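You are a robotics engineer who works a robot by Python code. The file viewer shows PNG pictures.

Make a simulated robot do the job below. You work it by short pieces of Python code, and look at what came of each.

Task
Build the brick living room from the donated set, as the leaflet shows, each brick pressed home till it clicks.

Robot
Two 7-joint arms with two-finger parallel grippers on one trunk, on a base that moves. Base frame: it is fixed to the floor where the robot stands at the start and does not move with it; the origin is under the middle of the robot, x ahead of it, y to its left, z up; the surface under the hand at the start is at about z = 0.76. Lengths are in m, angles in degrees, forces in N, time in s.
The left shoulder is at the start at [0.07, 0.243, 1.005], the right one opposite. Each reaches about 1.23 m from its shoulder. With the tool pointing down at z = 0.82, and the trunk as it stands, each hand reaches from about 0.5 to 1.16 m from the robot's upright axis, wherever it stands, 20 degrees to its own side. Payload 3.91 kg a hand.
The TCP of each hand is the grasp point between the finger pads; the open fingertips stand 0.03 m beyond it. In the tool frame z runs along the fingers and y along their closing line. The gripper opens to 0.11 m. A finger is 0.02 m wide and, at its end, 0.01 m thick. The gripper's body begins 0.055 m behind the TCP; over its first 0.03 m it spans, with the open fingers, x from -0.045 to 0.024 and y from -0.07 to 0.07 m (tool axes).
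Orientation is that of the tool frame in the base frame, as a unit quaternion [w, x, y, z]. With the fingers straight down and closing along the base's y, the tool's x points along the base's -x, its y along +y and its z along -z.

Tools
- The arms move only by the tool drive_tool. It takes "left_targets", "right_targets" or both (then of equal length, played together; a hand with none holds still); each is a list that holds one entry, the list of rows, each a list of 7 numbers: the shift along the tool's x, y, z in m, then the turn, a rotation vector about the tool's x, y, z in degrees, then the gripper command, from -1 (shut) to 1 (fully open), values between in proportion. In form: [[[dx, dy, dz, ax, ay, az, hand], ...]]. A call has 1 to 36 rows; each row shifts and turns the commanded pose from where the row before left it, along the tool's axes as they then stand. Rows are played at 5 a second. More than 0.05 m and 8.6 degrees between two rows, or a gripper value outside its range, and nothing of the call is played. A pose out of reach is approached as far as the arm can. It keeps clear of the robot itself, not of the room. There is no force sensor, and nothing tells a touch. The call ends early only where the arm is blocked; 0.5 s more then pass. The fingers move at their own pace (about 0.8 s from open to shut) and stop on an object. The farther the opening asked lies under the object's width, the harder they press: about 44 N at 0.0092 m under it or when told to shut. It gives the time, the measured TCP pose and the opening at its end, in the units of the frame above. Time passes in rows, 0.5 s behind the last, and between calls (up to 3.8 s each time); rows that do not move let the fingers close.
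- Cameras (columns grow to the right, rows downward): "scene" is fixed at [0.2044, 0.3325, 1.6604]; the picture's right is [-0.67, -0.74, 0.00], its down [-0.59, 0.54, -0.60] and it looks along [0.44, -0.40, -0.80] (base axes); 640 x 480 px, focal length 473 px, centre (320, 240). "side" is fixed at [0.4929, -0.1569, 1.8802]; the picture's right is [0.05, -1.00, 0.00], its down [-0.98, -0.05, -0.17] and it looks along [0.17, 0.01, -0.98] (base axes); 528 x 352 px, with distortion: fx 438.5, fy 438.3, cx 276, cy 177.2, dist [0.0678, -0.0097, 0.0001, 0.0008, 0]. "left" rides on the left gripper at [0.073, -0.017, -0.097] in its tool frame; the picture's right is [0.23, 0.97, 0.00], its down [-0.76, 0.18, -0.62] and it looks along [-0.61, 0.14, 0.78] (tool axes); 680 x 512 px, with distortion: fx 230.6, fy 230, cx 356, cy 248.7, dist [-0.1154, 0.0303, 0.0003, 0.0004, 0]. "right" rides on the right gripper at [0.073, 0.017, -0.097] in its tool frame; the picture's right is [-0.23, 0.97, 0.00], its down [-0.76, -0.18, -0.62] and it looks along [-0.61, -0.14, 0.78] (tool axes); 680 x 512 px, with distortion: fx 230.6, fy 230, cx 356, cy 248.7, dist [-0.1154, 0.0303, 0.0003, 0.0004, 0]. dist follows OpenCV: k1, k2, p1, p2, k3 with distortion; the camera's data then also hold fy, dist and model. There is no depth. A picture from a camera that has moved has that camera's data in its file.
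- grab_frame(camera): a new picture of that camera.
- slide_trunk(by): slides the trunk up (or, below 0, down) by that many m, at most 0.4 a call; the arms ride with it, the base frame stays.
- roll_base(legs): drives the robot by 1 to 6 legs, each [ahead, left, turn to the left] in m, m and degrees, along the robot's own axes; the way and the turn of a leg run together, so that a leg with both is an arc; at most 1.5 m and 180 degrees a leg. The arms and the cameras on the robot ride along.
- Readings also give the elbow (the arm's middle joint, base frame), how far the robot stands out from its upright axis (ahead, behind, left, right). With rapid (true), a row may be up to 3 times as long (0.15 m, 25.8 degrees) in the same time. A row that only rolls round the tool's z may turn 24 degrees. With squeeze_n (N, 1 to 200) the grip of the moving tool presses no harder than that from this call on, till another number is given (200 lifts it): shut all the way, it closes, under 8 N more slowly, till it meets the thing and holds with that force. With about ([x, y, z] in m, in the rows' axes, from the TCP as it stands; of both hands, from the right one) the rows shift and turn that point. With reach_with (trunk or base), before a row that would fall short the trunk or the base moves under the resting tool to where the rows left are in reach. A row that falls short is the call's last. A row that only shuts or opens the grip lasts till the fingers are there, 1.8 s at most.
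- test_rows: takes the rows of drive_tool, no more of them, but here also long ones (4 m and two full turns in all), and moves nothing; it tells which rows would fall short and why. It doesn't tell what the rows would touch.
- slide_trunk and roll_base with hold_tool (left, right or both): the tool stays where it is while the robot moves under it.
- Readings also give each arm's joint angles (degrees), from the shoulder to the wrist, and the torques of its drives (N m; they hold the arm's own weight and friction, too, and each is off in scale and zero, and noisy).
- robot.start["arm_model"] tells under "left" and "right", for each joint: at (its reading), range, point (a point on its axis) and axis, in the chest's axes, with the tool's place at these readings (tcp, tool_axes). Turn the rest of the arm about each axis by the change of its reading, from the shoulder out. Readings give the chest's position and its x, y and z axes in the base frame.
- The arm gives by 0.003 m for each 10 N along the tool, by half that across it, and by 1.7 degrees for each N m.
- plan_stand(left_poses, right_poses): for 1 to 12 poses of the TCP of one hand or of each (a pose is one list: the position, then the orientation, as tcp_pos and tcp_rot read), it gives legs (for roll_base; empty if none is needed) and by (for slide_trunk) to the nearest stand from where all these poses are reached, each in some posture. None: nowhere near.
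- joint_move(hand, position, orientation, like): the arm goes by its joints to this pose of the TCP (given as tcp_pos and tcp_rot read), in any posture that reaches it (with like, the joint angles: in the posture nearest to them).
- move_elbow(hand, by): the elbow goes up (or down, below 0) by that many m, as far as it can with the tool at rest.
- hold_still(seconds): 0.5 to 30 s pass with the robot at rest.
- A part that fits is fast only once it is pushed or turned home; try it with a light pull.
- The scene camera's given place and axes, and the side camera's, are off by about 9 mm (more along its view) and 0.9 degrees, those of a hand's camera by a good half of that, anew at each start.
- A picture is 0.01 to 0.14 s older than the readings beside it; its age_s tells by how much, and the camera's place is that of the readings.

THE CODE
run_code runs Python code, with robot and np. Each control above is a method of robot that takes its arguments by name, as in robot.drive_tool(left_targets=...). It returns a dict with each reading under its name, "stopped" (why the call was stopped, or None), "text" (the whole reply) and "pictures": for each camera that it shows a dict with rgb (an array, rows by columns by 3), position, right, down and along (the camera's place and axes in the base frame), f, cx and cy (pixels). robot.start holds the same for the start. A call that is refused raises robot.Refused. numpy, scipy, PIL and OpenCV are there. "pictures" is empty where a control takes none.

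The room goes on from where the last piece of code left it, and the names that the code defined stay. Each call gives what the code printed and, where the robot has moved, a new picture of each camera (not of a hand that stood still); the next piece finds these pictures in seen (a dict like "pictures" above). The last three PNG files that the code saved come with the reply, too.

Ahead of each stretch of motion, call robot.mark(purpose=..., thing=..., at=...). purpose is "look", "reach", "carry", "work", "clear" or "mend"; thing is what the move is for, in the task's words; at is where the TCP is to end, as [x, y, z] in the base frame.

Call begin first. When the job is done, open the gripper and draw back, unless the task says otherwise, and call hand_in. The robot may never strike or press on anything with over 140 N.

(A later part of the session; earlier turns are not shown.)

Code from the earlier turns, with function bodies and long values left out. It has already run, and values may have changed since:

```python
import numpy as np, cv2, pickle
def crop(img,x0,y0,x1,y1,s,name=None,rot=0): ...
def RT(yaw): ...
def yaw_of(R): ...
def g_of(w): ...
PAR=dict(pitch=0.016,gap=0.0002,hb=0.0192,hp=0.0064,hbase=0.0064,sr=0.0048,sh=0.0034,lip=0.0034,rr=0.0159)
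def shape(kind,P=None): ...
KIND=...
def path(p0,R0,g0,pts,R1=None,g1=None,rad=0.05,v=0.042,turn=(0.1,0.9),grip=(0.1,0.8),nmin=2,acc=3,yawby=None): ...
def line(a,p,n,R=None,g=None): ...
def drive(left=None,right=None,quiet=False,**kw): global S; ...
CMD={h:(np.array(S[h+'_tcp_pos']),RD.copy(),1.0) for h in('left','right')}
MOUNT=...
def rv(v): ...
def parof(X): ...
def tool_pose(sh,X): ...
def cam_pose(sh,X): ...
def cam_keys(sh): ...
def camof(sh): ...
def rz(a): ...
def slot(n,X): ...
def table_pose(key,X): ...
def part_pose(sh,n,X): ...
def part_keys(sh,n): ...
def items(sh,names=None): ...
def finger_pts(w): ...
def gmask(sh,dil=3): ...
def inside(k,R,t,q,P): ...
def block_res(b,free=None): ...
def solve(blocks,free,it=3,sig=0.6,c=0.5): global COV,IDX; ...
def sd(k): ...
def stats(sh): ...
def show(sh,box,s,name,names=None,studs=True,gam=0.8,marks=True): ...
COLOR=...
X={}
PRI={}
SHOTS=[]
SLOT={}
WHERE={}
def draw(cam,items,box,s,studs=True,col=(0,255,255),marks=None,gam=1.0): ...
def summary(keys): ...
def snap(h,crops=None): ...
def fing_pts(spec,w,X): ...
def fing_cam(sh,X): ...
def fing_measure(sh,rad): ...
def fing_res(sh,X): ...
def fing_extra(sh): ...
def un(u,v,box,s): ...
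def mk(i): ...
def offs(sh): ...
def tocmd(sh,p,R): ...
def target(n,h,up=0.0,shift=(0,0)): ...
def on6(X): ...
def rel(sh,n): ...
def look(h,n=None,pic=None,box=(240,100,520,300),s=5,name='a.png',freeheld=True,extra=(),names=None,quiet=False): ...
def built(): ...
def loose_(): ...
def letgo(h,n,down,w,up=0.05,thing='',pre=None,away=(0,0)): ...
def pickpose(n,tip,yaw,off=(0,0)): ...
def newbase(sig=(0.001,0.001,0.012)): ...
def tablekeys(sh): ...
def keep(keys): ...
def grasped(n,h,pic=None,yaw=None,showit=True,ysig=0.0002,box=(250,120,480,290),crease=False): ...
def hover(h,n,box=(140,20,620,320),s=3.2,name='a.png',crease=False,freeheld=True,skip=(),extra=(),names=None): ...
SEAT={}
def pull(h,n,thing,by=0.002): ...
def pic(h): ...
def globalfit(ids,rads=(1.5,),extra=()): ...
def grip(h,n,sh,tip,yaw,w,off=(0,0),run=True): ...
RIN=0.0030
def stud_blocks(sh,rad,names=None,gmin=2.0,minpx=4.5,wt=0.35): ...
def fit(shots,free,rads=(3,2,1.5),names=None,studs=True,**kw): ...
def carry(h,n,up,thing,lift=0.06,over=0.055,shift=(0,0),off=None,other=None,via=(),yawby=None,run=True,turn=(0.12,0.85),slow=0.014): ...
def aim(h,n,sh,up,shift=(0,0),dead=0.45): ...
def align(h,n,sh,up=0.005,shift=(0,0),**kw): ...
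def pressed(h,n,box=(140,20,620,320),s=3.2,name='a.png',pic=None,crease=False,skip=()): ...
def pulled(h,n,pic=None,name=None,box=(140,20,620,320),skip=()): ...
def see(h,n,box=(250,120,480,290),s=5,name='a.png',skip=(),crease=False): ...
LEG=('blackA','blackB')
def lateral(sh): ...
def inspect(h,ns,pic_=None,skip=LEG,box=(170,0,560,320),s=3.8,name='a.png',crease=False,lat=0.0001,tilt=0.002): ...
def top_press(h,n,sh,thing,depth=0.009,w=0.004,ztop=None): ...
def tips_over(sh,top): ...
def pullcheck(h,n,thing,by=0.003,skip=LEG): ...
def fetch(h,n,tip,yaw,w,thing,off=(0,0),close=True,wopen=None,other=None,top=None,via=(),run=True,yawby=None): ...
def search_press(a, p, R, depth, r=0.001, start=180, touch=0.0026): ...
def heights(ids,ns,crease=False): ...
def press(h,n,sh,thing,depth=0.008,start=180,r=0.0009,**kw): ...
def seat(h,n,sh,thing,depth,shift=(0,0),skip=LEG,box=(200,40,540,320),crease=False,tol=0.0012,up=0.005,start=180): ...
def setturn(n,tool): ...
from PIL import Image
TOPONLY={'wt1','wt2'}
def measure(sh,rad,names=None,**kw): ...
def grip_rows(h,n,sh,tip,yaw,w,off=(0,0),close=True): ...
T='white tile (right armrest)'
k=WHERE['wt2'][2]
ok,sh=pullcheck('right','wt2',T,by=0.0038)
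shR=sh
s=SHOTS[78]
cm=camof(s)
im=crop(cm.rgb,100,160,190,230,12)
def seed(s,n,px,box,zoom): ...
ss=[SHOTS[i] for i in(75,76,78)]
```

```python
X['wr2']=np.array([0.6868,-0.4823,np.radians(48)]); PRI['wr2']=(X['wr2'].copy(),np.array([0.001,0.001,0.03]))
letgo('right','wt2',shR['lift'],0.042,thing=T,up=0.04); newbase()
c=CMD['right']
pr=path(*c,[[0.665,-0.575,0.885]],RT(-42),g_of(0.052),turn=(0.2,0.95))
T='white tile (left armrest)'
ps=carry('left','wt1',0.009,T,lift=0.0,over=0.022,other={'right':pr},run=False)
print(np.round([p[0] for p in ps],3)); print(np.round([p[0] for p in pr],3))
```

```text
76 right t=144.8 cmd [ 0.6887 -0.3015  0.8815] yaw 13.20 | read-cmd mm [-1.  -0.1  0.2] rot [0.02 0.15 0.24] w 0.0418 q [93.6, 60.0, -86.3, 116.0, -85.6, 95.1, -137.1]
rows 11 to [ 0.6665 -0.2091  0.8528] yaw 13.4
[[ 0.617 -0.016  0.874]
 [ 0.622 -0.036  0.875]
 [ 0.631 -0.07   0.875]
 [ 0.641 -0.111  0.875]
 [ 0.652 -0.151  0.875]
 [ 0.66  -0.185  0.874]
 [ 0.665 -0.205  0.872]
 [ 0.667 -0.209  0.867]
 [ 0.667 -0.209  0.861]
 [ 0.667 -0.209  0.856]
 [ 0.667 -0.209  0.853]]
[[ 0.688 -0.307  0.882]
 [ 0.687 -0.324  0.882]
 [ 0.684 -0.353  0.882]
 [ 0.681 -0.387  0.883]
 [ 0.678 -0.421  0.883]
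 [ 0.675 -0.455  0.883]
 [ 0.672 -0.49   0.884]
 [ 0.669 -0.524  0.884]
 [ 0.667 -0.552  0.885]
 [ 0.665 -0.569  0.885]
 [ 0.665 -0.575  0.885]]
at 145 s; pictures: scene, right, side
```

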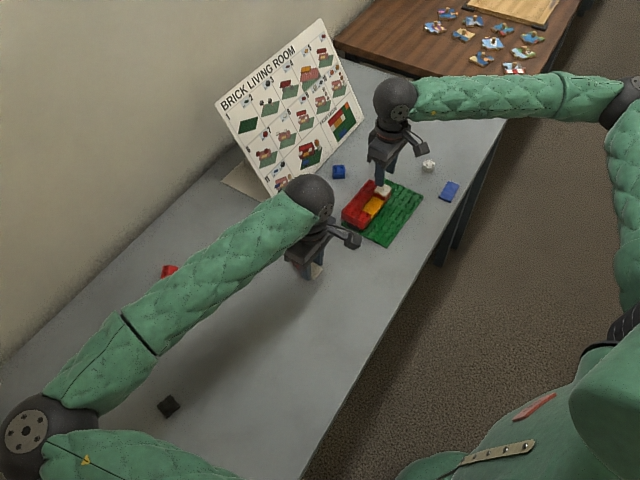

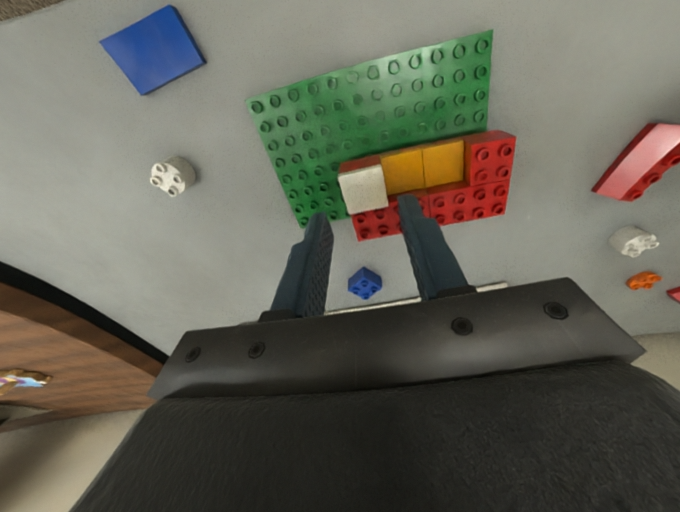

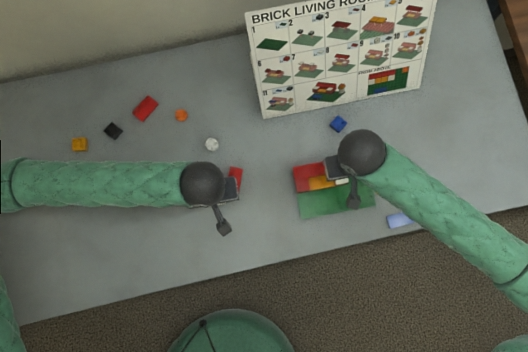

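```python
si=inspect('right',['wt2'],pic('right'),box=(300,120,450,260),s=7)
ps=carry('left','wt1',0.009,T,lift=0.0,over=0.022,other={'right':pr})
TOPONLY.discard('wt1'); k=WHERE['wt1'][2]; PRI[k]=(X[k].copy(),np.array([0.0005,0.0002,0.0005,0.005,0.008,0.004]))
seen['left']=pic('left'); sh=hover('left','wt1',skip=LEG,name=None)
show(sh,(300,150,430,280),8,'b.png',names=['wt1','r22b'],studs=False,gam=0.8)
```

```text
s80 [0.13 0.28 0.09] [ 0.06  0.02 -0.05] +- [0.28 0.29 0.08] [0.04 0.06 0.04]
base11 [ 667.25 -288.64] 13.56 +- [0.23 0.25] 0.06
d_wt2_80 [-0.07  0.04  0.51] [-0.01 -0.01  0.01] +- [0.09 0.07 0.31] [0.11 0.11 0.11]
shot 80 right base:156/-0.00/0.10 redplate:55/-0.14/0.20 yt1:26/+0.09/0.16 yt2:13/+0.14/0.14 wt2:62/-0.23/0.25 r24a:22/+0.13/0.13 r24b:19/+0.10/0.10 r22b:16/+0.04/0.10 sl1:30/-0.01/0.09 sl2:4/-0.04/0.04 orange:18/+0.04/0.10 btile:57/+0.09/0.13 blue:32/+0.01/0.08 base:479/-0.08/0.44 r24a:43/+0.09/0.28 r24b:25/+0.17/0.22 r22b:43/+0.16/0.25
est-cmd [-1.45 -0.07  1.03]
rows 11 to [ 0.6647 -0.2095  0.8528] yaw 13.6
77 left t=148.3 cmd [ 0.6647 -0.2095  0.8528] yaw 13.58 | read-cmd mm [-1.4  2.8 -1.5] rot [ 0.04  0.08 -0.14] w 0.0306 q [91.0, 9.6, -87.1, 98.7, 90.8, -92.6, 102.6]
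77 right t=148.3 cmd [ 0.665 -0.575  0.885] yaw -42.00 | read-cmd mm [-1.7  2.1  3.5] rot [0.25 0.02 0.42] w 0.0521 q [93.3, 80.1, -85.4, 108.0, -87.3, 97.0, -110.2]
s81 [0.16 0.02 0.25] [-0.02 -0.03  0.01] +- [0.29 0.31 0.08] [0.03 0.07 0.05]
base11 [ 667.25 -288.53] 13.6 +- [0.32 0.29] 0.06
h_wt1_73 [ -0.31  -0.06 -32.71] [ 0.1  -0.13 -0.05] +- [0.2  0.15 0.37] [0.28 0.42 0.21]
shot 81 left base:138/-0.00/0.14 blackC:6/-0.11/0.11 redplate:63/-0.37/0.37 yt1:10/-0.01/0.31 yt2:33/-0.12/0.19 wt1:38/-0.23/0.26 wt2:58/-0.34/0.36 r24a:21/+0.10/0.10 r24b:14/+0.27/0.27 r22a:6/+0.34/0.40 r22b:6/+0.13/0.13 sl1:47/+0.03/0.14 ybrick:10/+0.01/0.10 base:363/+0.02/0.38 r24a:46/+0.07/0.25 r24b:19/+0.25/0.46
est-cmd [-0.4   2.73 -1.57] [ 0.02  0.05 -0.05]
wt1 from its seat (back,left,up) mm [0.21 0.09 8.74] turn [ 0.05 -0.38 -0.11]
at 148 s; pictures: scene, right, left, side, a.png, b.png
```

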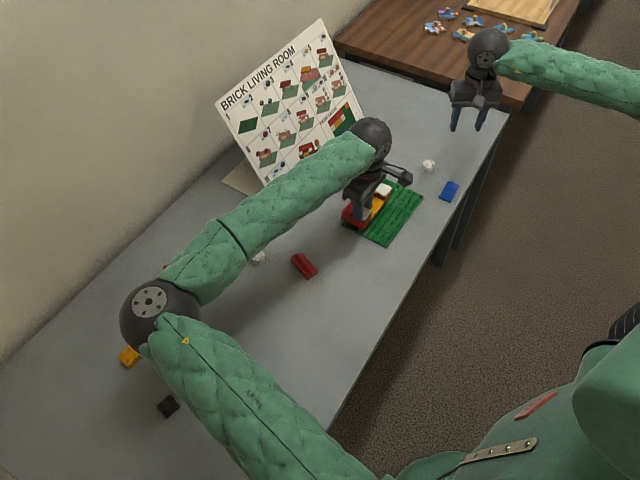

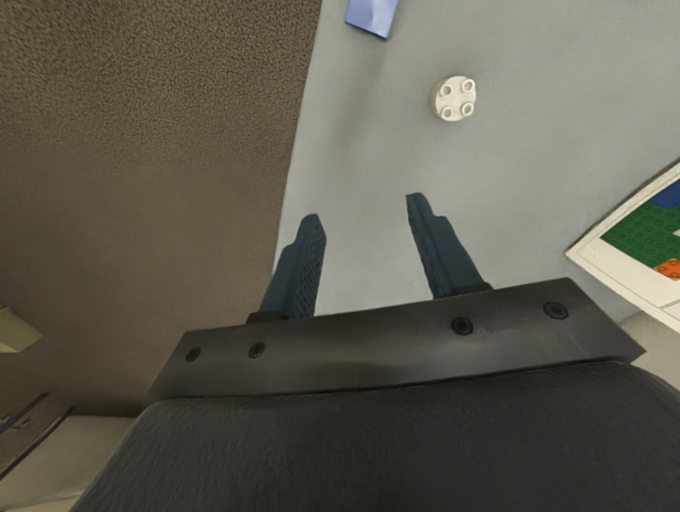

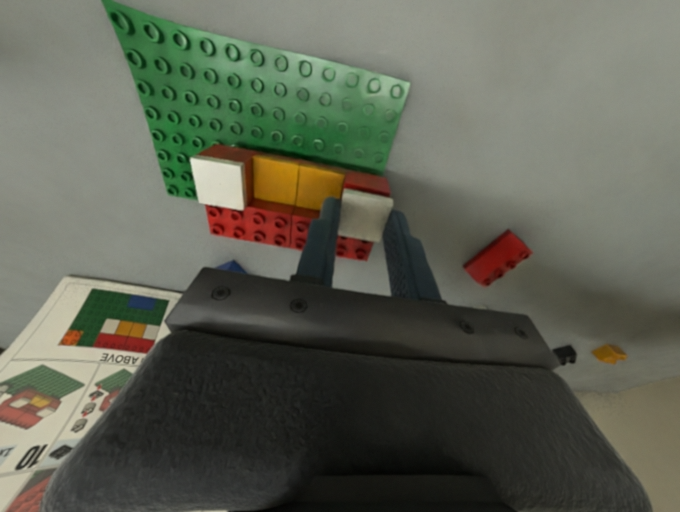

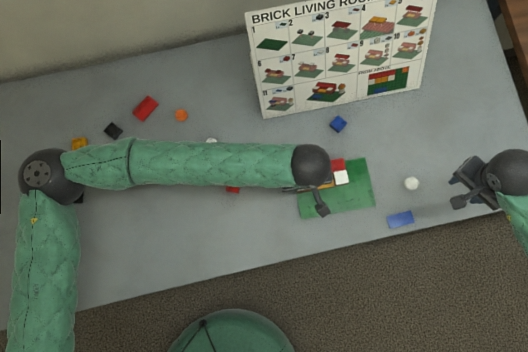

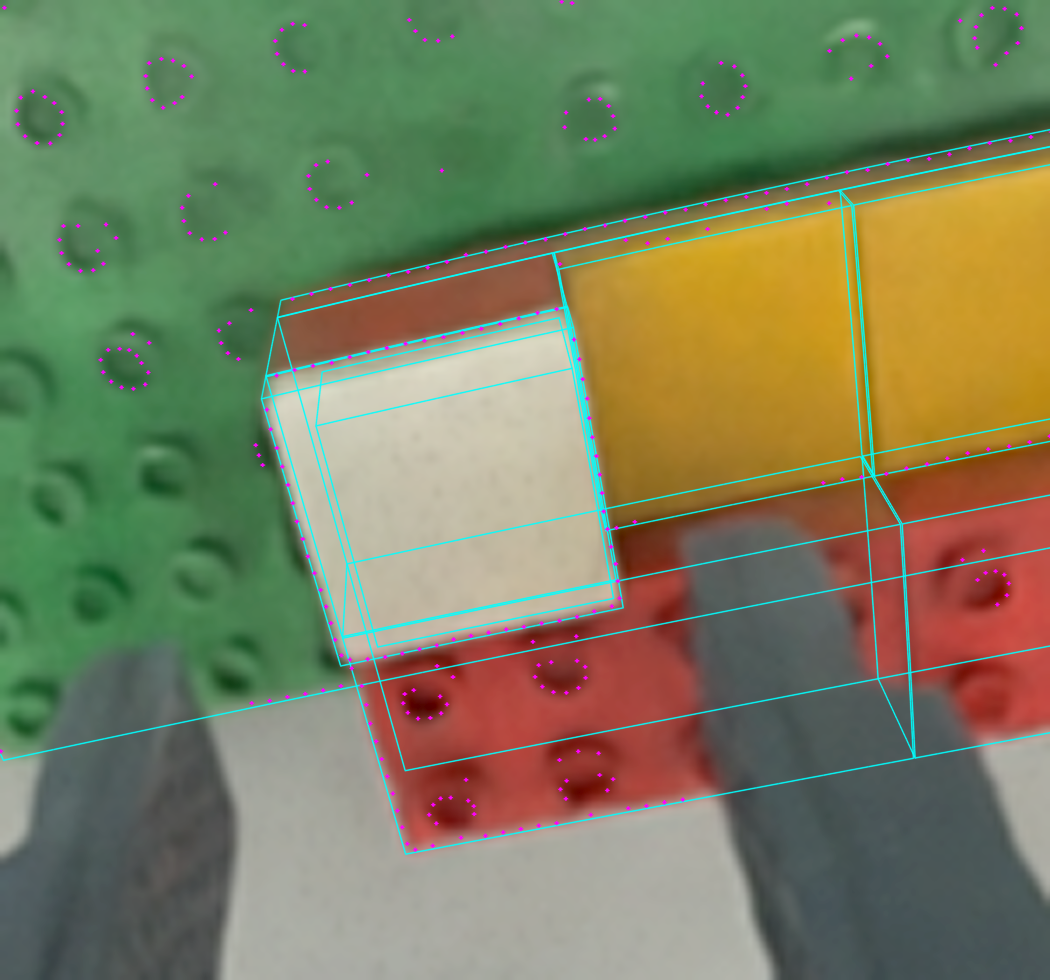

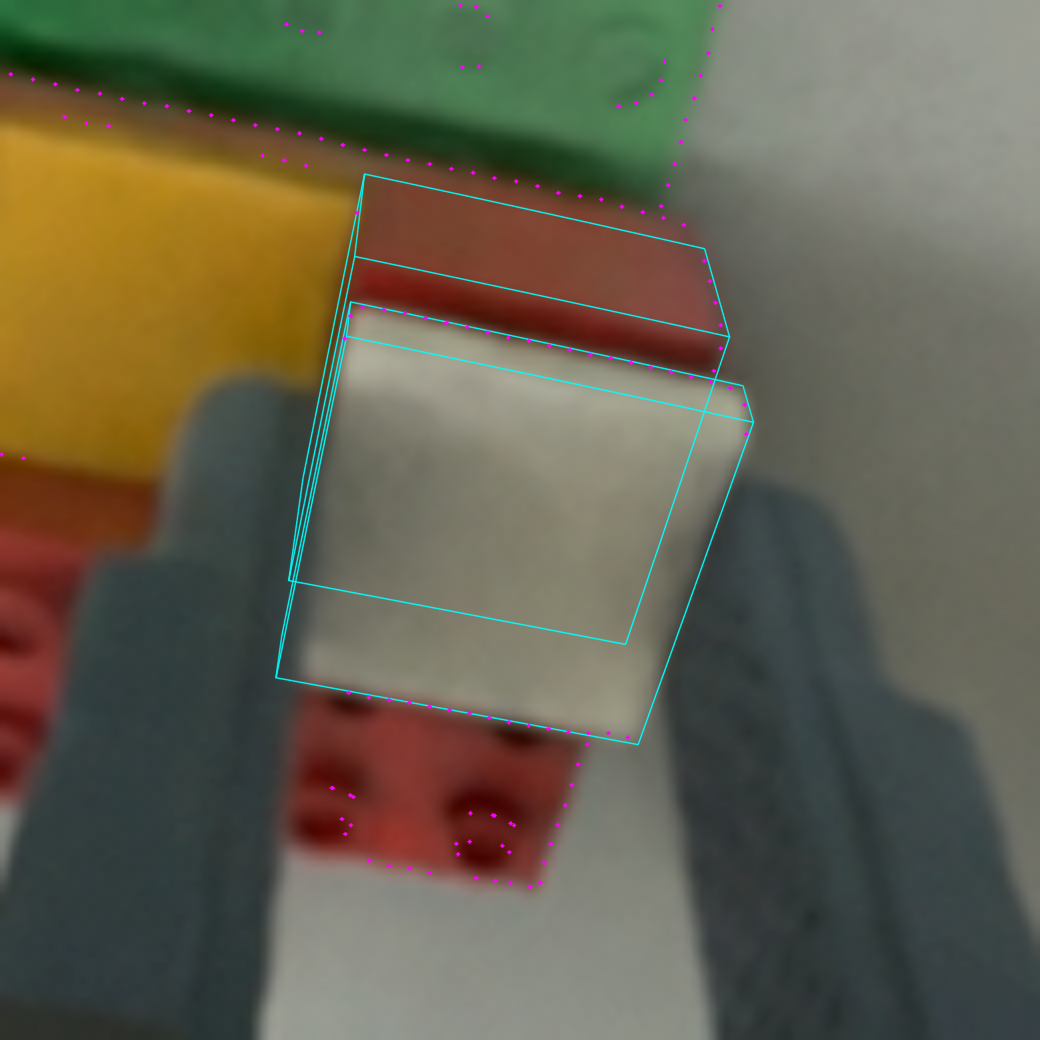

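```python
measure2=measure
def measure(sh,rad,names=None,**kw):
    bl=measure2(sh,rad,names,**kw)
    for b in bl:
        if COLOR[b['n']]=='w' and sh['cam'] in MOUNT and sh['where'][b['n']][0]!='table': b['q']=b['q']-0.27*b['nr']
    return bl
sh=hover('left','wt1',skip=LEG,name=None)
heights([80,81],['wt2'])
if abs([np.mean(block_res(b,X)) for b in sh['bl'] if b['n']=='wt2'][0])<5:
    ok,sh=seat('left','wt1',sh,T,0.0095,up=0.0053,box=(280,130,450,290)); print(ok)
    show(sh,(300,150,430,280),8,'a.png',names=['wt1','r22b'],studs=False,gam=0.8,marks=False)
```

```text
s82 [0.08 0.09 0.15] [-0.02 -0.11  0.02] +- [0.29 0.3  0.08] [0.03 0.07 0.05]
base11 [ 667.27 -288.44] 13.59 +- [0.32 0.29] 0.06
h_wt1_73 [ -0.13  -0.06 -32.97] [ 0.09  0.03 -0.03] +- [0.2  0.15 0.36] [0.28 0.41 0.21]
shot 82 left base:138/-0.02/0.14 blackC:6/-0.14/0.14 redplate:63/-0.31/0.31 yt1:8/-0.21/0.24 yt2:38/+0.04/0.14 wt1:38/-0.11/0.18 wt2:57/-0.10/0.19 r24a:21/+0.11/0.11 r24b:14/+0.17/0.20 r22a:6/+0.26/0.27 r22b:6/+0.10/0.10 sl1:47/+0.05/0.13 ybrick:10/-0.13/0.15 base:368/+0.02/0.35 r24a:47/+0.13/0.24 r24b:15/+0.03/0.33
est-cmd [-0.48  2.8  -1.67] [ 0.03 -0.02 -0.04]
wt1 from its seat (back,left,up) mm [0.32 0.1  8.39] turn [ 0.03 -0.29 -0.08]
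d_wt2 dz 0.35 +- 0.14 mm tilt [-0.22 -0.01] +- [0.4  0.42]
Traceback (most recent call last):
  File "code106", line 9, in <module>
    if abs([np.mean(block_res(b,X)) for b in sh['bl'] if b['n']=='wt2'][0])<5:
            ~~~~~~~^^^^^^^^^^^^^^^^
ValueError: setting an array element with a sequence. The requested array has an inhomogeneous shape after 1 dimensions. The detected shape was (2,) + inhomogeneous part.
at 148 s; pictures: none, as the robot has not moved
```

```python
ok,sh=seat('left','wt1',sh,T,0.0095,up=0.0053,box=(280,130,450,290)); print(ok)
show(sh,(300,150,430,280),8,'a.png',names=['wt1','r22b'],studs=False,gam=0.8,marks=False)
```

```text
78 left t=149.0 cmd [ 0.6644 -0.2096  0.8497] yaw 13.58 | read-cmd mm [-0.   3.1 -2.7] rot [ 0.04  0.08 -0.14] w 0.0306 q [90.8, 9.7, -87.2, 98.7, 90.5, -92.5, 102.6]
s83 [-0.09 -0.25  0.67] [-0.01 -0.11 -0.01] +- [0.29 0.3  0.08] [0.03 0.06 0.05]
base11 [ 667.31 -288.42] 13.61 +- [0.32 0.29] 0.06
h_wt1_73 [ -0.1   -0.05 -32.96] [ 0.11  0.06 -0.06] +- [0.2  0.15 0.36] [0.28 0.41 0.21]
shot 83 left base:137/-0.02/0.16 blackC:6/-0.28/0.28 redplate:63/-0.27/0.27 yt1:10/-0.21/0.32 yt2:35/+0.06/0.27 wt1:38/-0.09/0.13 wt2:60/-0.00/0.22 r24a:21/+0.11/0.11 r24b:16/+0.20/0.20 r22a:5/+0.28/0.28 r22b:5/+0.12/0.12 sl1:47/+0.07/0.11 ybrick:10/+0.00/0.14 base:382/+0.01/0.35 r24a:48/+0.18/0.36 r24b:24/+0.12/0.33
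est-cmd [-0.49  3.37 -1.88] [ 0.03 -0.01 -0.06]
wt1 from its seat (back,left,up) mm [0.13 0.56 5.1 ] turn [ 0.05 -0.25 -0.14]
79 left t=151.6 cmd [ 0.6644 -0.2102  0.8351] yaw 13.58 | read-cmd mm [-2.8  3.5 12.3] rot [ 0.18 -0.13  0.08] w 0.0306 q [91.5, 9.5, -88.1, 98.6, 90.9, -91.8, 102.7]
[36.78, 0.01, 2.56, -4.4, 0.12, 1.28, 0.05]
h_wt1_73 [ 3.000e-02 -5.000e-02 -3.305e+01] [ 0.09  0.18 -0.03] +- [0.2  0.15 0.36] [0.28 0.41 0.21]
shot 84 left base:140/+0.01/0.17 redplate:64/-0.34/0.34 yt1:19/-0.15/0.21 yt2:44/+0.18/0.19 wt1:38/-0.03/0.07 wt2:60/-0.00/0.18 r24a:21/-0.01/0.10 r24b:17/+0.13/0.16 r22a:5/+0.52/0.52 r22b:4/+0.20/0.20 base:382/+0.08/0.34 r24a:49/+0.14/0.19 r24b:29/+0.10/0.32
est-cmd [-2.04  2.93 12.01] [ 0.09 -0.24 -0.04]
wt1 from its seat (back,left,up) mm [-1.34 -0.06  4.31] turn [ 0.03 -0.37 -0.1 ]
False
at 152 s; pictures: scene, left, side, a.png
```

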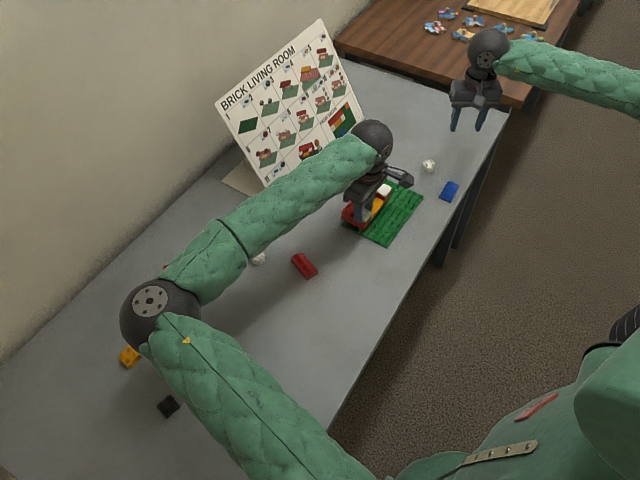

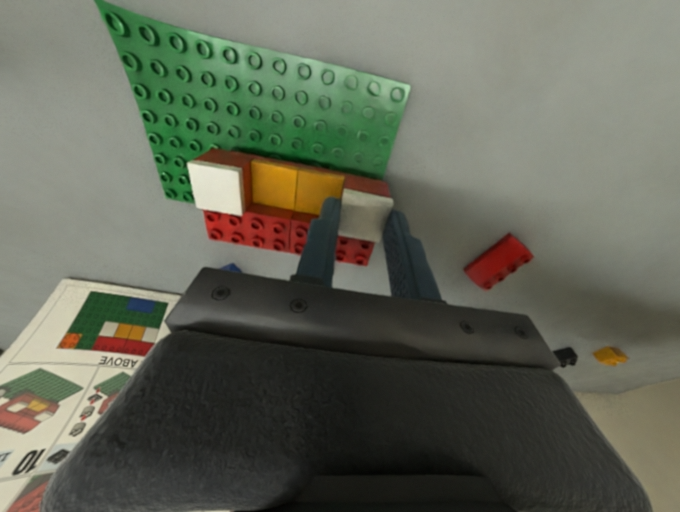

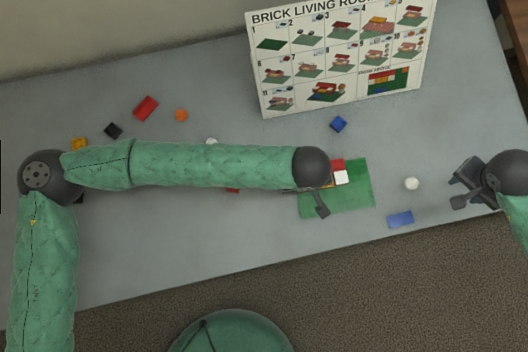

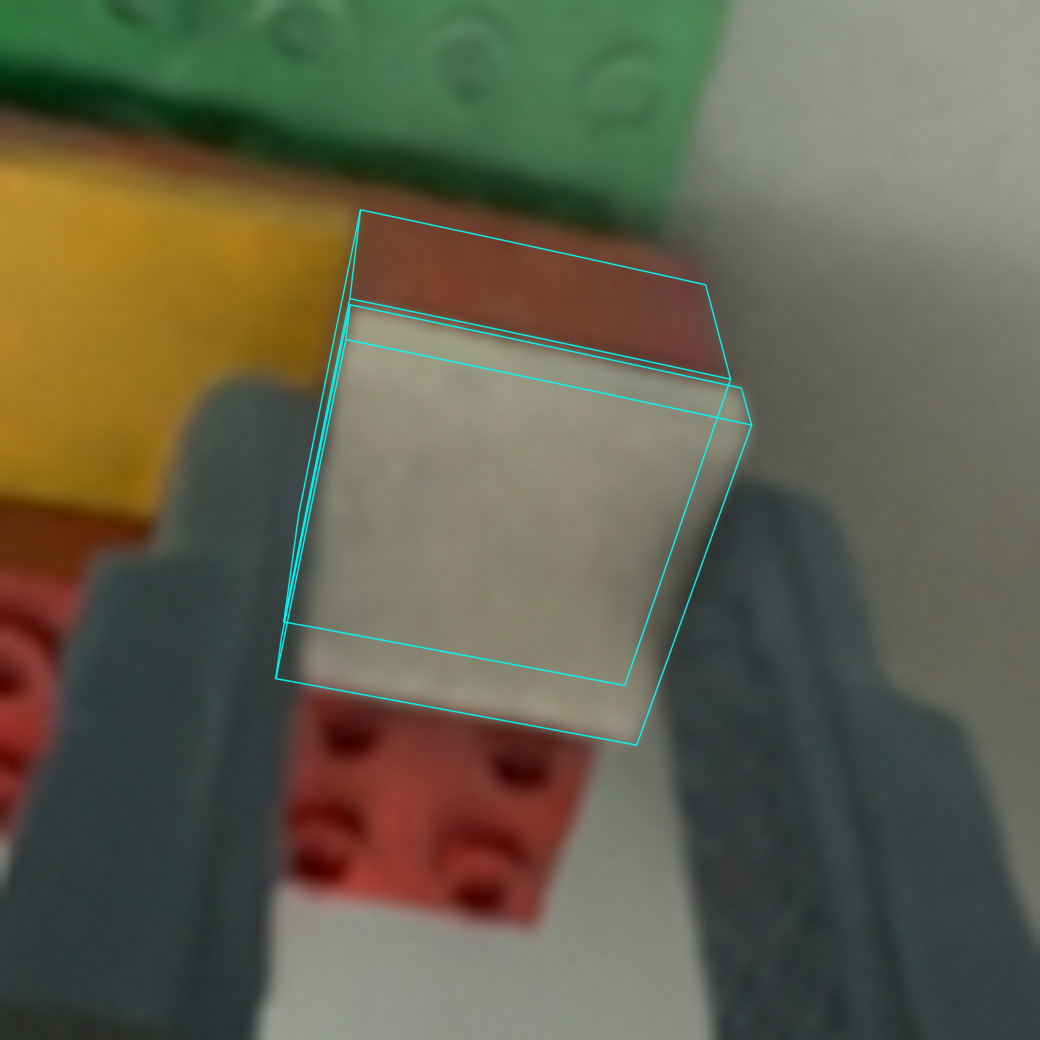

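```python
X[k][0]+=0.0002; X[k][2]-=0.0003; PRI[k]=(X[k].copy(),np.array([0.0002,0.0002,0.0002,0.005,0.008,0.004]))
Rb,_=table_pose(WHERE['base'][1],X); c=CMD['left']
p=SEAT['wt1']+Rb@[0.0009,0,0.0062]
robot.mark(purpose='mend',thing=T+': lift clear and re-align',at=[float(v) for v in target('wt1','left',0.005)[0]])
drive(left=line(c,[c[0][0],c[0][1],p[2]-0.001],2)+[(p,c[1],c[2])])
seen['left']=pic('left'); sh=hover('left','wt1',skip=LEG,name=None)
```

```text
80 left t=152.6 cmd [ 0.6653 -0.21    0.8508] yaw 13.58 | read-cmd mm [-1.5  3.3 -2.2] rot [ 0.14  0.21 -0.03] w 0.0306 q [91.6, 9.6, -87.8, 98.6, 91.2, -92.0, 102.6]
s85 [-0.61 -0.01  0.6 ] [-0.08 -0.09 -0.06] +- [0.29 0.3  0.08] [0.03 0.06 0.05]
base11 [ 667.68 -288.74] 13.4 +- [0.32 0.29] 0.06
h_wt1_73 [ 1.900e-01 -2.000e-02 -3.329e+01] [ 0.08 -0.13 -0.05] +- [0.11 0.14 0.17] [0.28 0.41 0.21]
shot 85 left base:140/-0.01/0.17 blackC:6/-0.29/0.29 redplate:63/-0.36/0.36 yt1:14/-0.01/0.29 yt2:42/-0.05/0.29 wt1:38/-0.14/0.18 wt2:57/-0.03/0.21 r24a:21/+0.13/0.19 r24b:16/+0.23/0.23 r22a:6/+0.20/0.33 r22b:5/+0.04/0.11 sl1:46/+0.05/0.16 ybrick:9/+0.03/0.19 base:369/+0.04/0.35 r24a:46/+0.19/0.28 r24b:26/+0.15/0.42
est-cmd [-1.37  3.07 -2.46] [ 0.02  0.04 -0.06]
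wt1 from its seat (back,left,up) mm [-0.35  0.41  5.29] turn [ 0.02 -0.4   0.08]
at 153 s; pictures: scene, side
```

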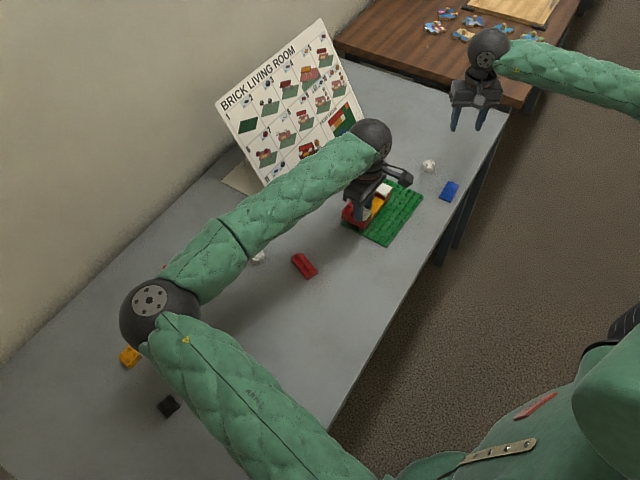

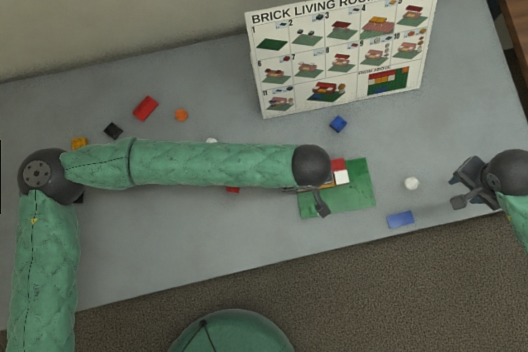

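```python
sh['rel']=(sh['rel'][0]-np.array([0.0002,0,0]),sh['rel'][1])
press('left','wt1',sh,T,depth=0.0085,start=0)
sh=pressed('left','wt1',pic=pic('left'),skip=LEG,name=None)
show(sh,(300,150,430,280),8,'a.png',names=['wt1','r22b'],studs=False,gam=0.8,marks=False)
```

```text
81 left t=155.3 cmd [ 0.6659 -0.2103  0.837 ] yaw 13.58 | read-cmd mm [-0.2  2.7  6.2] rot [-0.1   0.3  -0.14] w 0.0306 q [91.0, 9.6, -87.9, 98.3, 90.9, -91.7, 102.3]
[44.07, 4.21, 7.64, -6.29, -0.92, 0.21, 0.03]
h_wt1_73 [  0.25  -0.04 -33.27] [ 0.1  -0.06 -0.06] +- [0.11 0.14 0.17] [0.28 0.4  0.21]
shot 86 left base:136/-0.01/0.18 redplate:65/-0.35/0.35 yt1:12/-0.43/0.45 yt2:37/+0.01/0.13 wt1:38/-0.09/0.11 wt2:62/-0.05/0.19 r24a:21/-0.01/0.09 r24b:18/+0.18/0.18 r22a:6/+0.32/0.38 r22b:4/-0.06/0.06 base:404/+0.01/0.36 r24a:46/+0.09/0.25 r24b:38/+0.42/0.59
est-cmd [-1.36  3.22  5.94] [-0.08  0.19  0.02]
wt1 from its seat (back,left,up) mm [ 0.2   0.08 -0.08] turn [-0.02 -0.16  0.14]
at 155 s; pictures: scene, left, side, a.png
```

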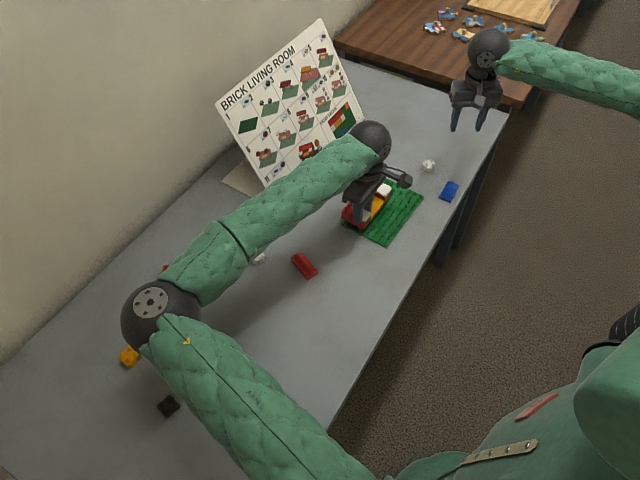

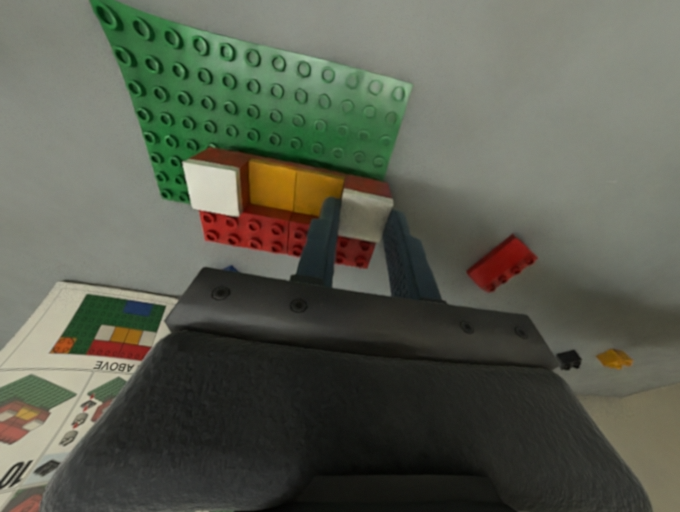

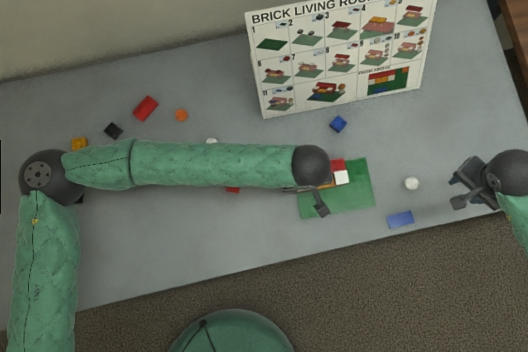

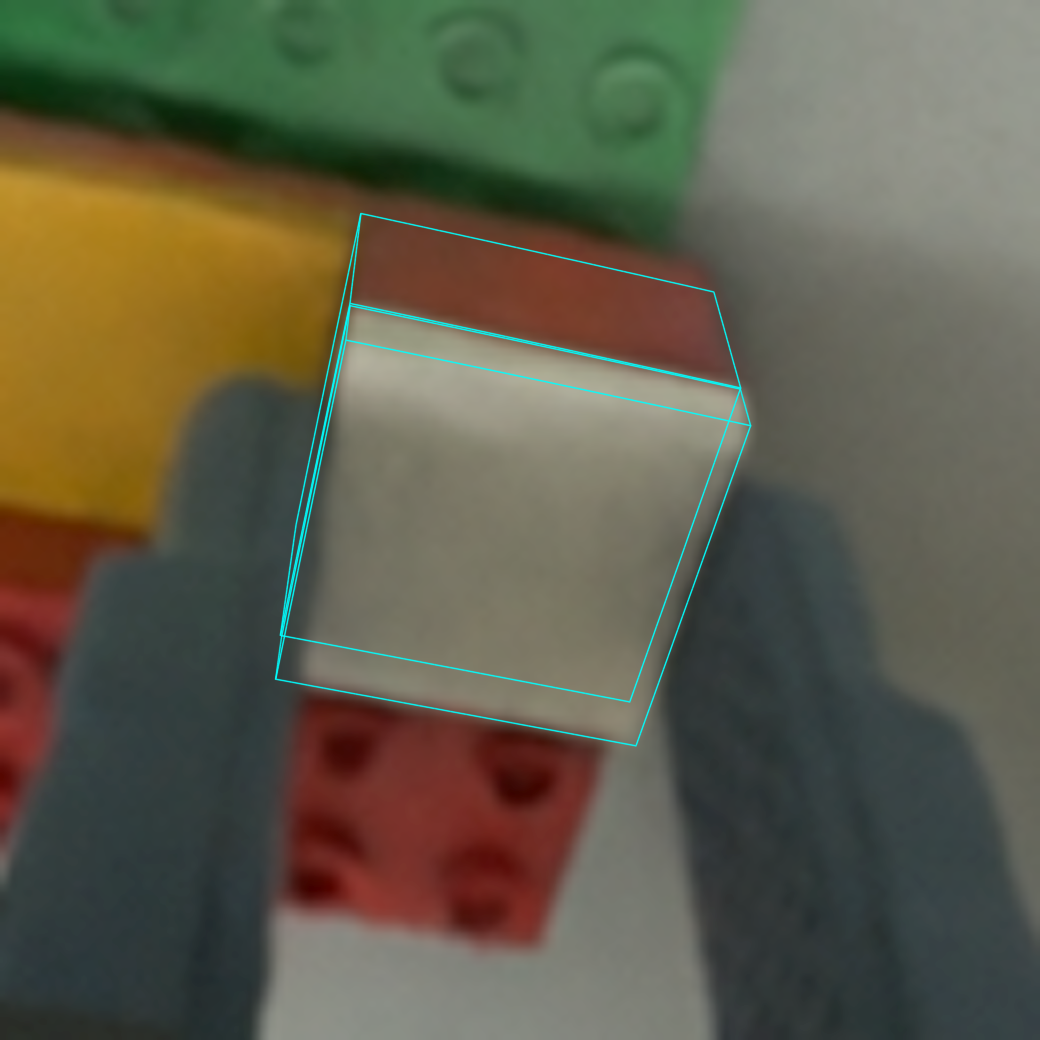

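```python
ok,sh=pullcheck('left','wt1',T,by=0.003)
```

```text
82 left t=156.2 cmd [ 0.6659 -0.2103  0.8485] yaw 13.58 | read-cmd mm [-2.1  1.8 -1.1] rot [0.26 0.22 0.08] w 0.0306 q [91.3, 9.5, -87.7, 98.3, 91.0, -92.2, 102.4]
shot 87 left base:137/-0.03/0.16 redplate:65/-0.40/0.40 yt1:13/-0.21/0.24 yt2:35/+0.05/0.16 wt1:38/-0.09/0.11 wt2:60/-0.06/0.16 r24a:21/+0.06/0.07 r24b:18/+0.20/0.20 r22a:6/+0.30/0.31 r22b:4/-0.08/0.08 base:403/+0.05/0.33 r24a:43/+0.08/0.18 r24b:30/+0.17/0.38
wt1 from its seat (back,left,up) mm [ 0.15  0.13 -0.01] turn [-0.46 -0.14  0.13]
hand rose over the table by 4.37 +- 0.52 mm, over the model by 0.09 mm
HOLDS
at 156 s; pictures: scene, left, side
```

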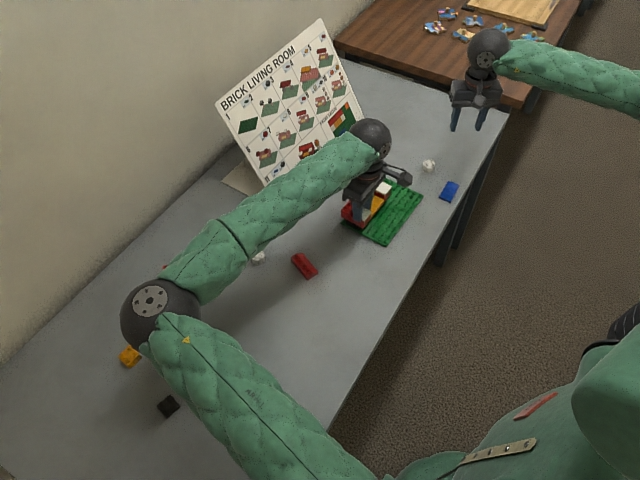

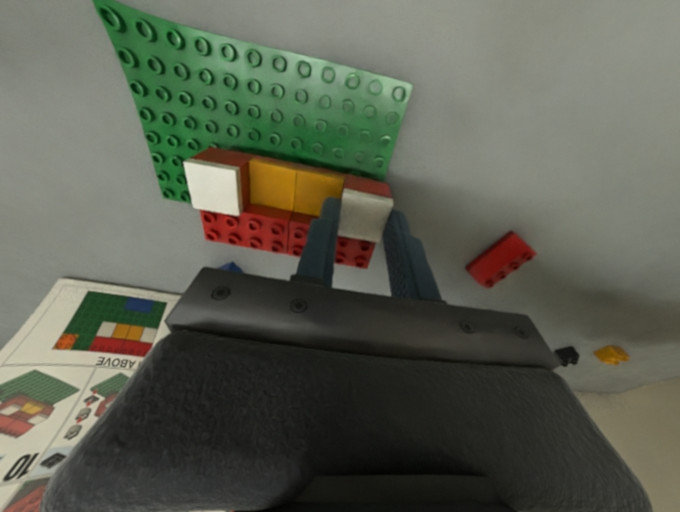

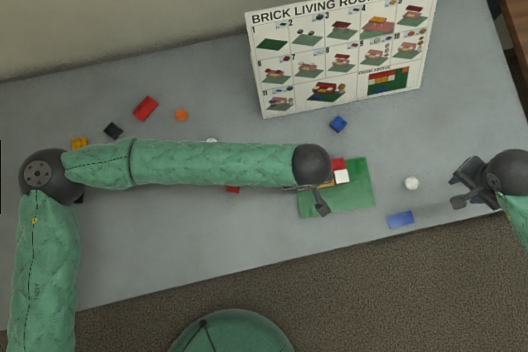

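```python
letgo('left','wt1',min(sh['lift'],0.004),0.042,thing=T,up=0.04); newbase()
si=inspect('left',['wt1','wt2'],pic('left'),box=(170,100,450,290),s=4.5)
SLOT['sl1'],SLOT['sl2']=SLOT['sl2'],SLOT['sl1']; print(SLOT['sl1'],SLOT['sl2'])
T='red slope (right half of the sofa back)'
ps=fetch('left','sl2',0.008,0,0.0638,T,via=[[0.765,-0.06,0.885]],top=0.862,run=False)
print(np.round([np.r_[p[0],yaw_of(p[1]),p[2]] for p in ps],3))
```

```text
83 left t=157.6 cmd [ 0.6659 -0.2103  0.8845] yaw 13.58 | read-cmd mm [-0.7  2.6 -2.1] rot [0.26 0.22 0.08] w 0.0414 q [93.0, 9.3, -85.6, 98.0, 93.0, -94.3, 102.5]
s88 [-0.99  0.16  0.66] [ 0.01  0.   -0.11] +- [0.37 0.36 0.12] [0.03 0.07 0.05]
base12 [ 669.03 -288.67] 13.31 +- [0.36 0.33] 0.07
d_wt1_88 [-0.01 -0.12  0.64] [-0.   -0.01 -0.  ] +- [0.1  0.08 0.34] [0.11 0.11 0.11]
d_wt2_88 [0.03 0.04 0.46] [-0. -0.  0.] +- [0.09 0.09 0.25] [0.11 0.11 0.11]
shot 88 left base:135/-0.04/0.13 blackC:6/-0.01/0.05 redplate:53/-0.33/0.33 yt1:6/-0.25/0.28 yt2:25/-0.05/0.24 wt1:56/-0.18/0.22 wt2:43/-0.06/0.14 r24a:23/+0.04/0.08 r24b:20/+0.20/0.21 r22a:5/+0.15/0.22 r22b:3/+0.25/0.25 sl1:42/+0.13/0.13 bplate:4/-0.35/0.36 ybrick:9/+0.06/0.14 blue:13/+0.01/0.09 base:219/-0.32/0.70 r24a:29/-0.30/0.50 r24b:16/+0.07/0.44
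est-cmd [-1.85  2.17 -1.34]
(2, 7, 2, 1, 0) (6, 7, 2, 1, 0)
rows 19 to [0.8512 0.2085 0.7974] yaw 53.9
[[ 6.7000e-01 -2.0400e-01  8.8500e-01  1.3645e+01 -2.3600e-01]
 [ 6.8100e-01 -1.8700e-01  8.8500e-01  1.5138e+01 -2.0000e-01]
 [ 7.0000e-01 -1.5800e-01  8.8500e-01  1.8621e+01 -1.2800e-01]
 [ 7.2300e-01 -1.2300e-01  8.8500e-01  2.3099e+01 -5.5000e-02]
 [ 7.4600e-01 -8.8000e-02  8.8500e-01  2.7577e+01  1.7000e-02]
 [ 7.6600e-01 -5.1000e-02  8.8400e-01  3.2055e+01  8.9000e-02]
 [ 7.8000e-01 -1.2000e-02  8.8100e-01  3.6533e+01  1.6200e-01]
 [ 7.9300e-01  2.7000e-02  8.7800e-01  4.1011e+01  2.3400e-01]
 [ 8.0600e-01  6.7000e-02  8.7400e-01  4.5489e+01  3.0600e-01]
 [ 8.1800e-01  1.0700e-01  8.7100e-01  4.9905e+01  3.7900e-01]
 [ 8.3100e-01  1.4600e-01  8.6700e-01  5.2890e+01  4.5100e-01]
 [ 8.4400e-01  1.8600e-01  8.6200e-01  5.3885e+01  5.2400e-01]
 [ 8.5100e-01  2.0700e-01  8.3700e-01  5.3885e+01  5.2400e-01]
 [ 8.5100e-01  2.0900e-01  8.1600e-01  5.3885e+01  5.2400e-01]
 [ 8.5100e-01  2.0900e-01  8.0900e-01  5.3885e+01  5.2400e-01]
 [ 8.5100e-01  2.0900e-01  8.0300e-01  5.3885e+01  5.2400e-01]
 [ 8.5100e-01  2.0900e-01  7.9900e-01  5.3885e+01  5.2400e-01]
 [ 8.5100e-01  2.0900e-01  7.9700e-01  5.3885e+01  5.2400e-01]
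 [ 8.5100e-01  2.0900e-01  7.9700e-01  5.3885e+01 -4.0000e-02]]
at 158 s; pictures: scene, left, side, a.png
```

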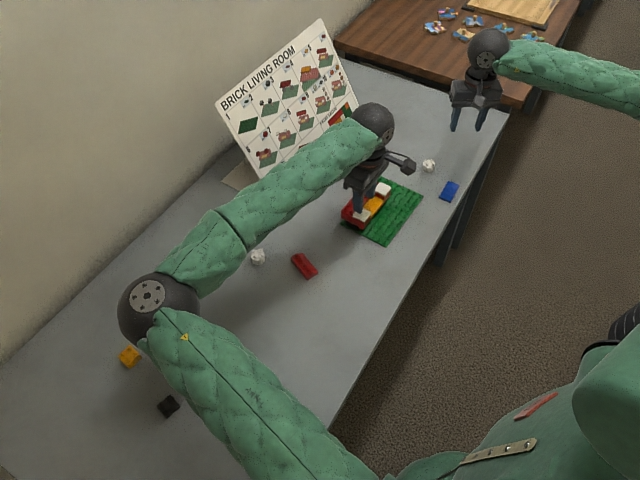

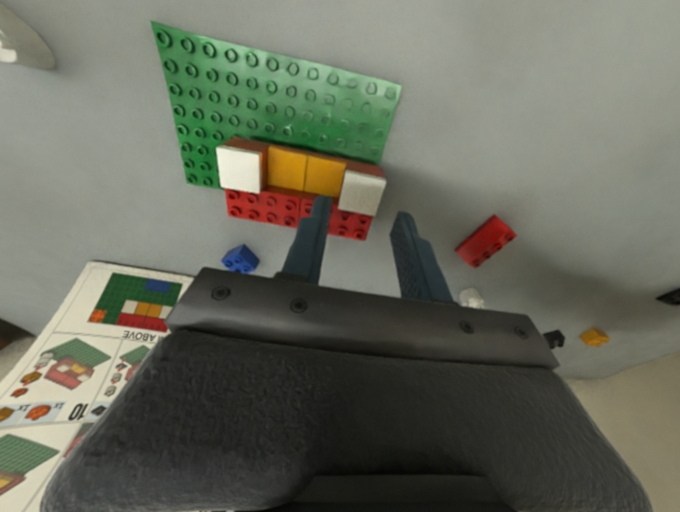

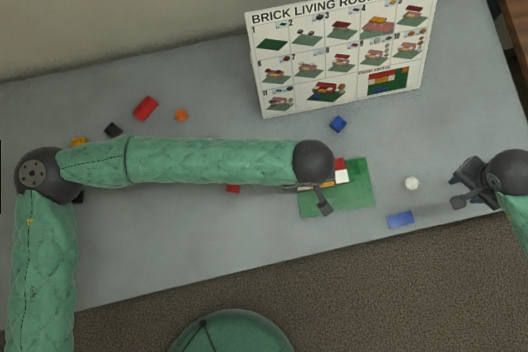

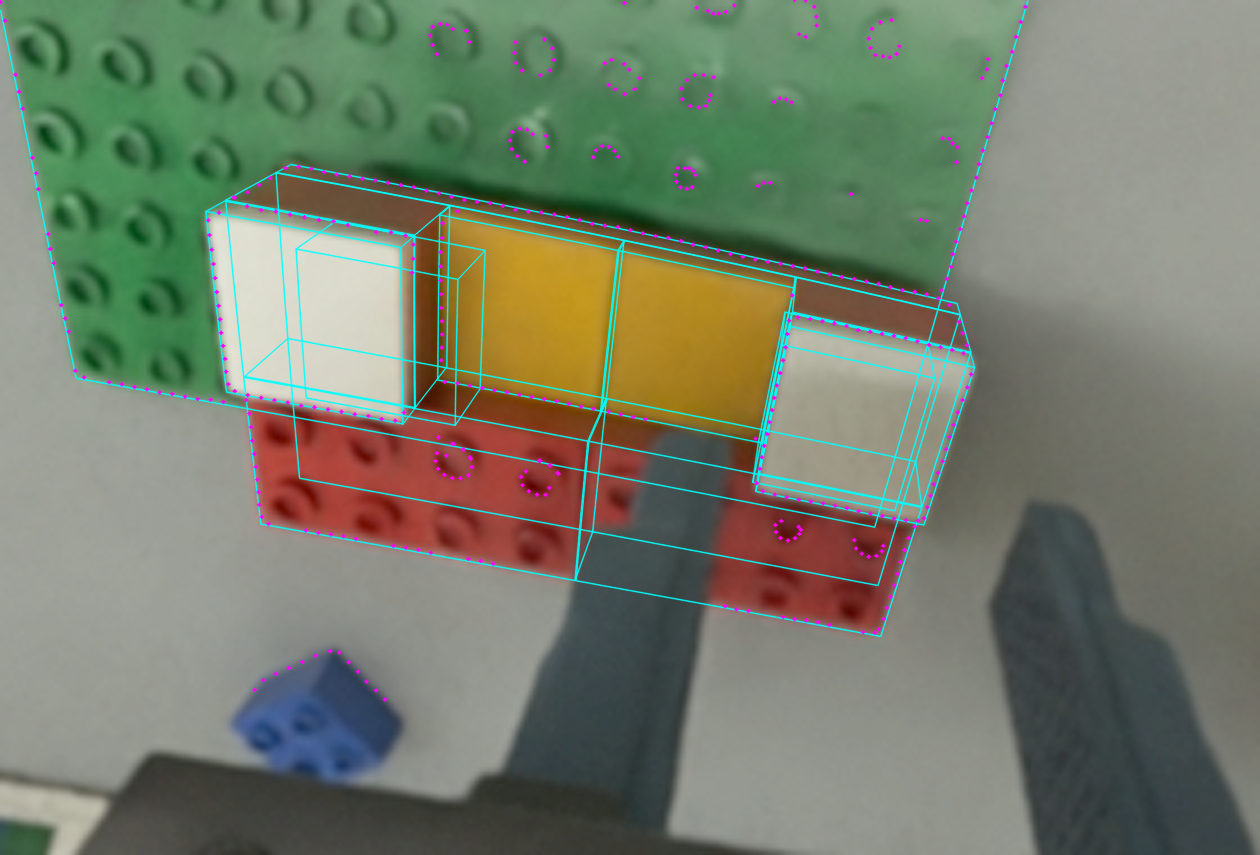

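```python
ps=fetch('left','sl2',0.0078,0,0.0638,T,top=0.862)
sh=grasped('sl2','left',pic=pic('left'),box=(250,120,490,300))
```

```text
rows 19 to [0.8512 0.2085 0.7972] yaw 53.9
84 left t=161.8 cmd [0.8512 0.2085 0.7972] yaw 53.89 | read-cmd mm [-2.2  3.3 -2. ] rot [0.05 0.15 0.12] w 0.0621 q [88.4, 41.9, -89.6, 92.6, 88.5, -89.2, 104.7]
before closing: part in hand [ -0.27  -0.25 -36.54] rel yaw -0.11
s89 [ 0.3  -0.78  0.48] [-0.04 -0.05 -0.  ] +- [0.26 0.31 0.23] [0.09 0.08 0.07]
h_sl2_89 [  0.23  -0.   -37.  ] [-0.08  0.04 -0.  ] +- [0.14 0.12 0.24] [0.2  0.24 0.16]
shot 89 left blackC:24/+0.02/0.12 sl2:68/+0.15/0.17 bplate:10/+0.09/0.13 ybrick:19/+0.02/0.15 orange:20/-0.02/0.24 sl2:40/+0.17/0.32 orange:45/-0.03/0.14
est-cmd [-0.75  2.6  -1.74] tips over table 6.86
at 162 s; pictures: scene, left, side, g.png
```

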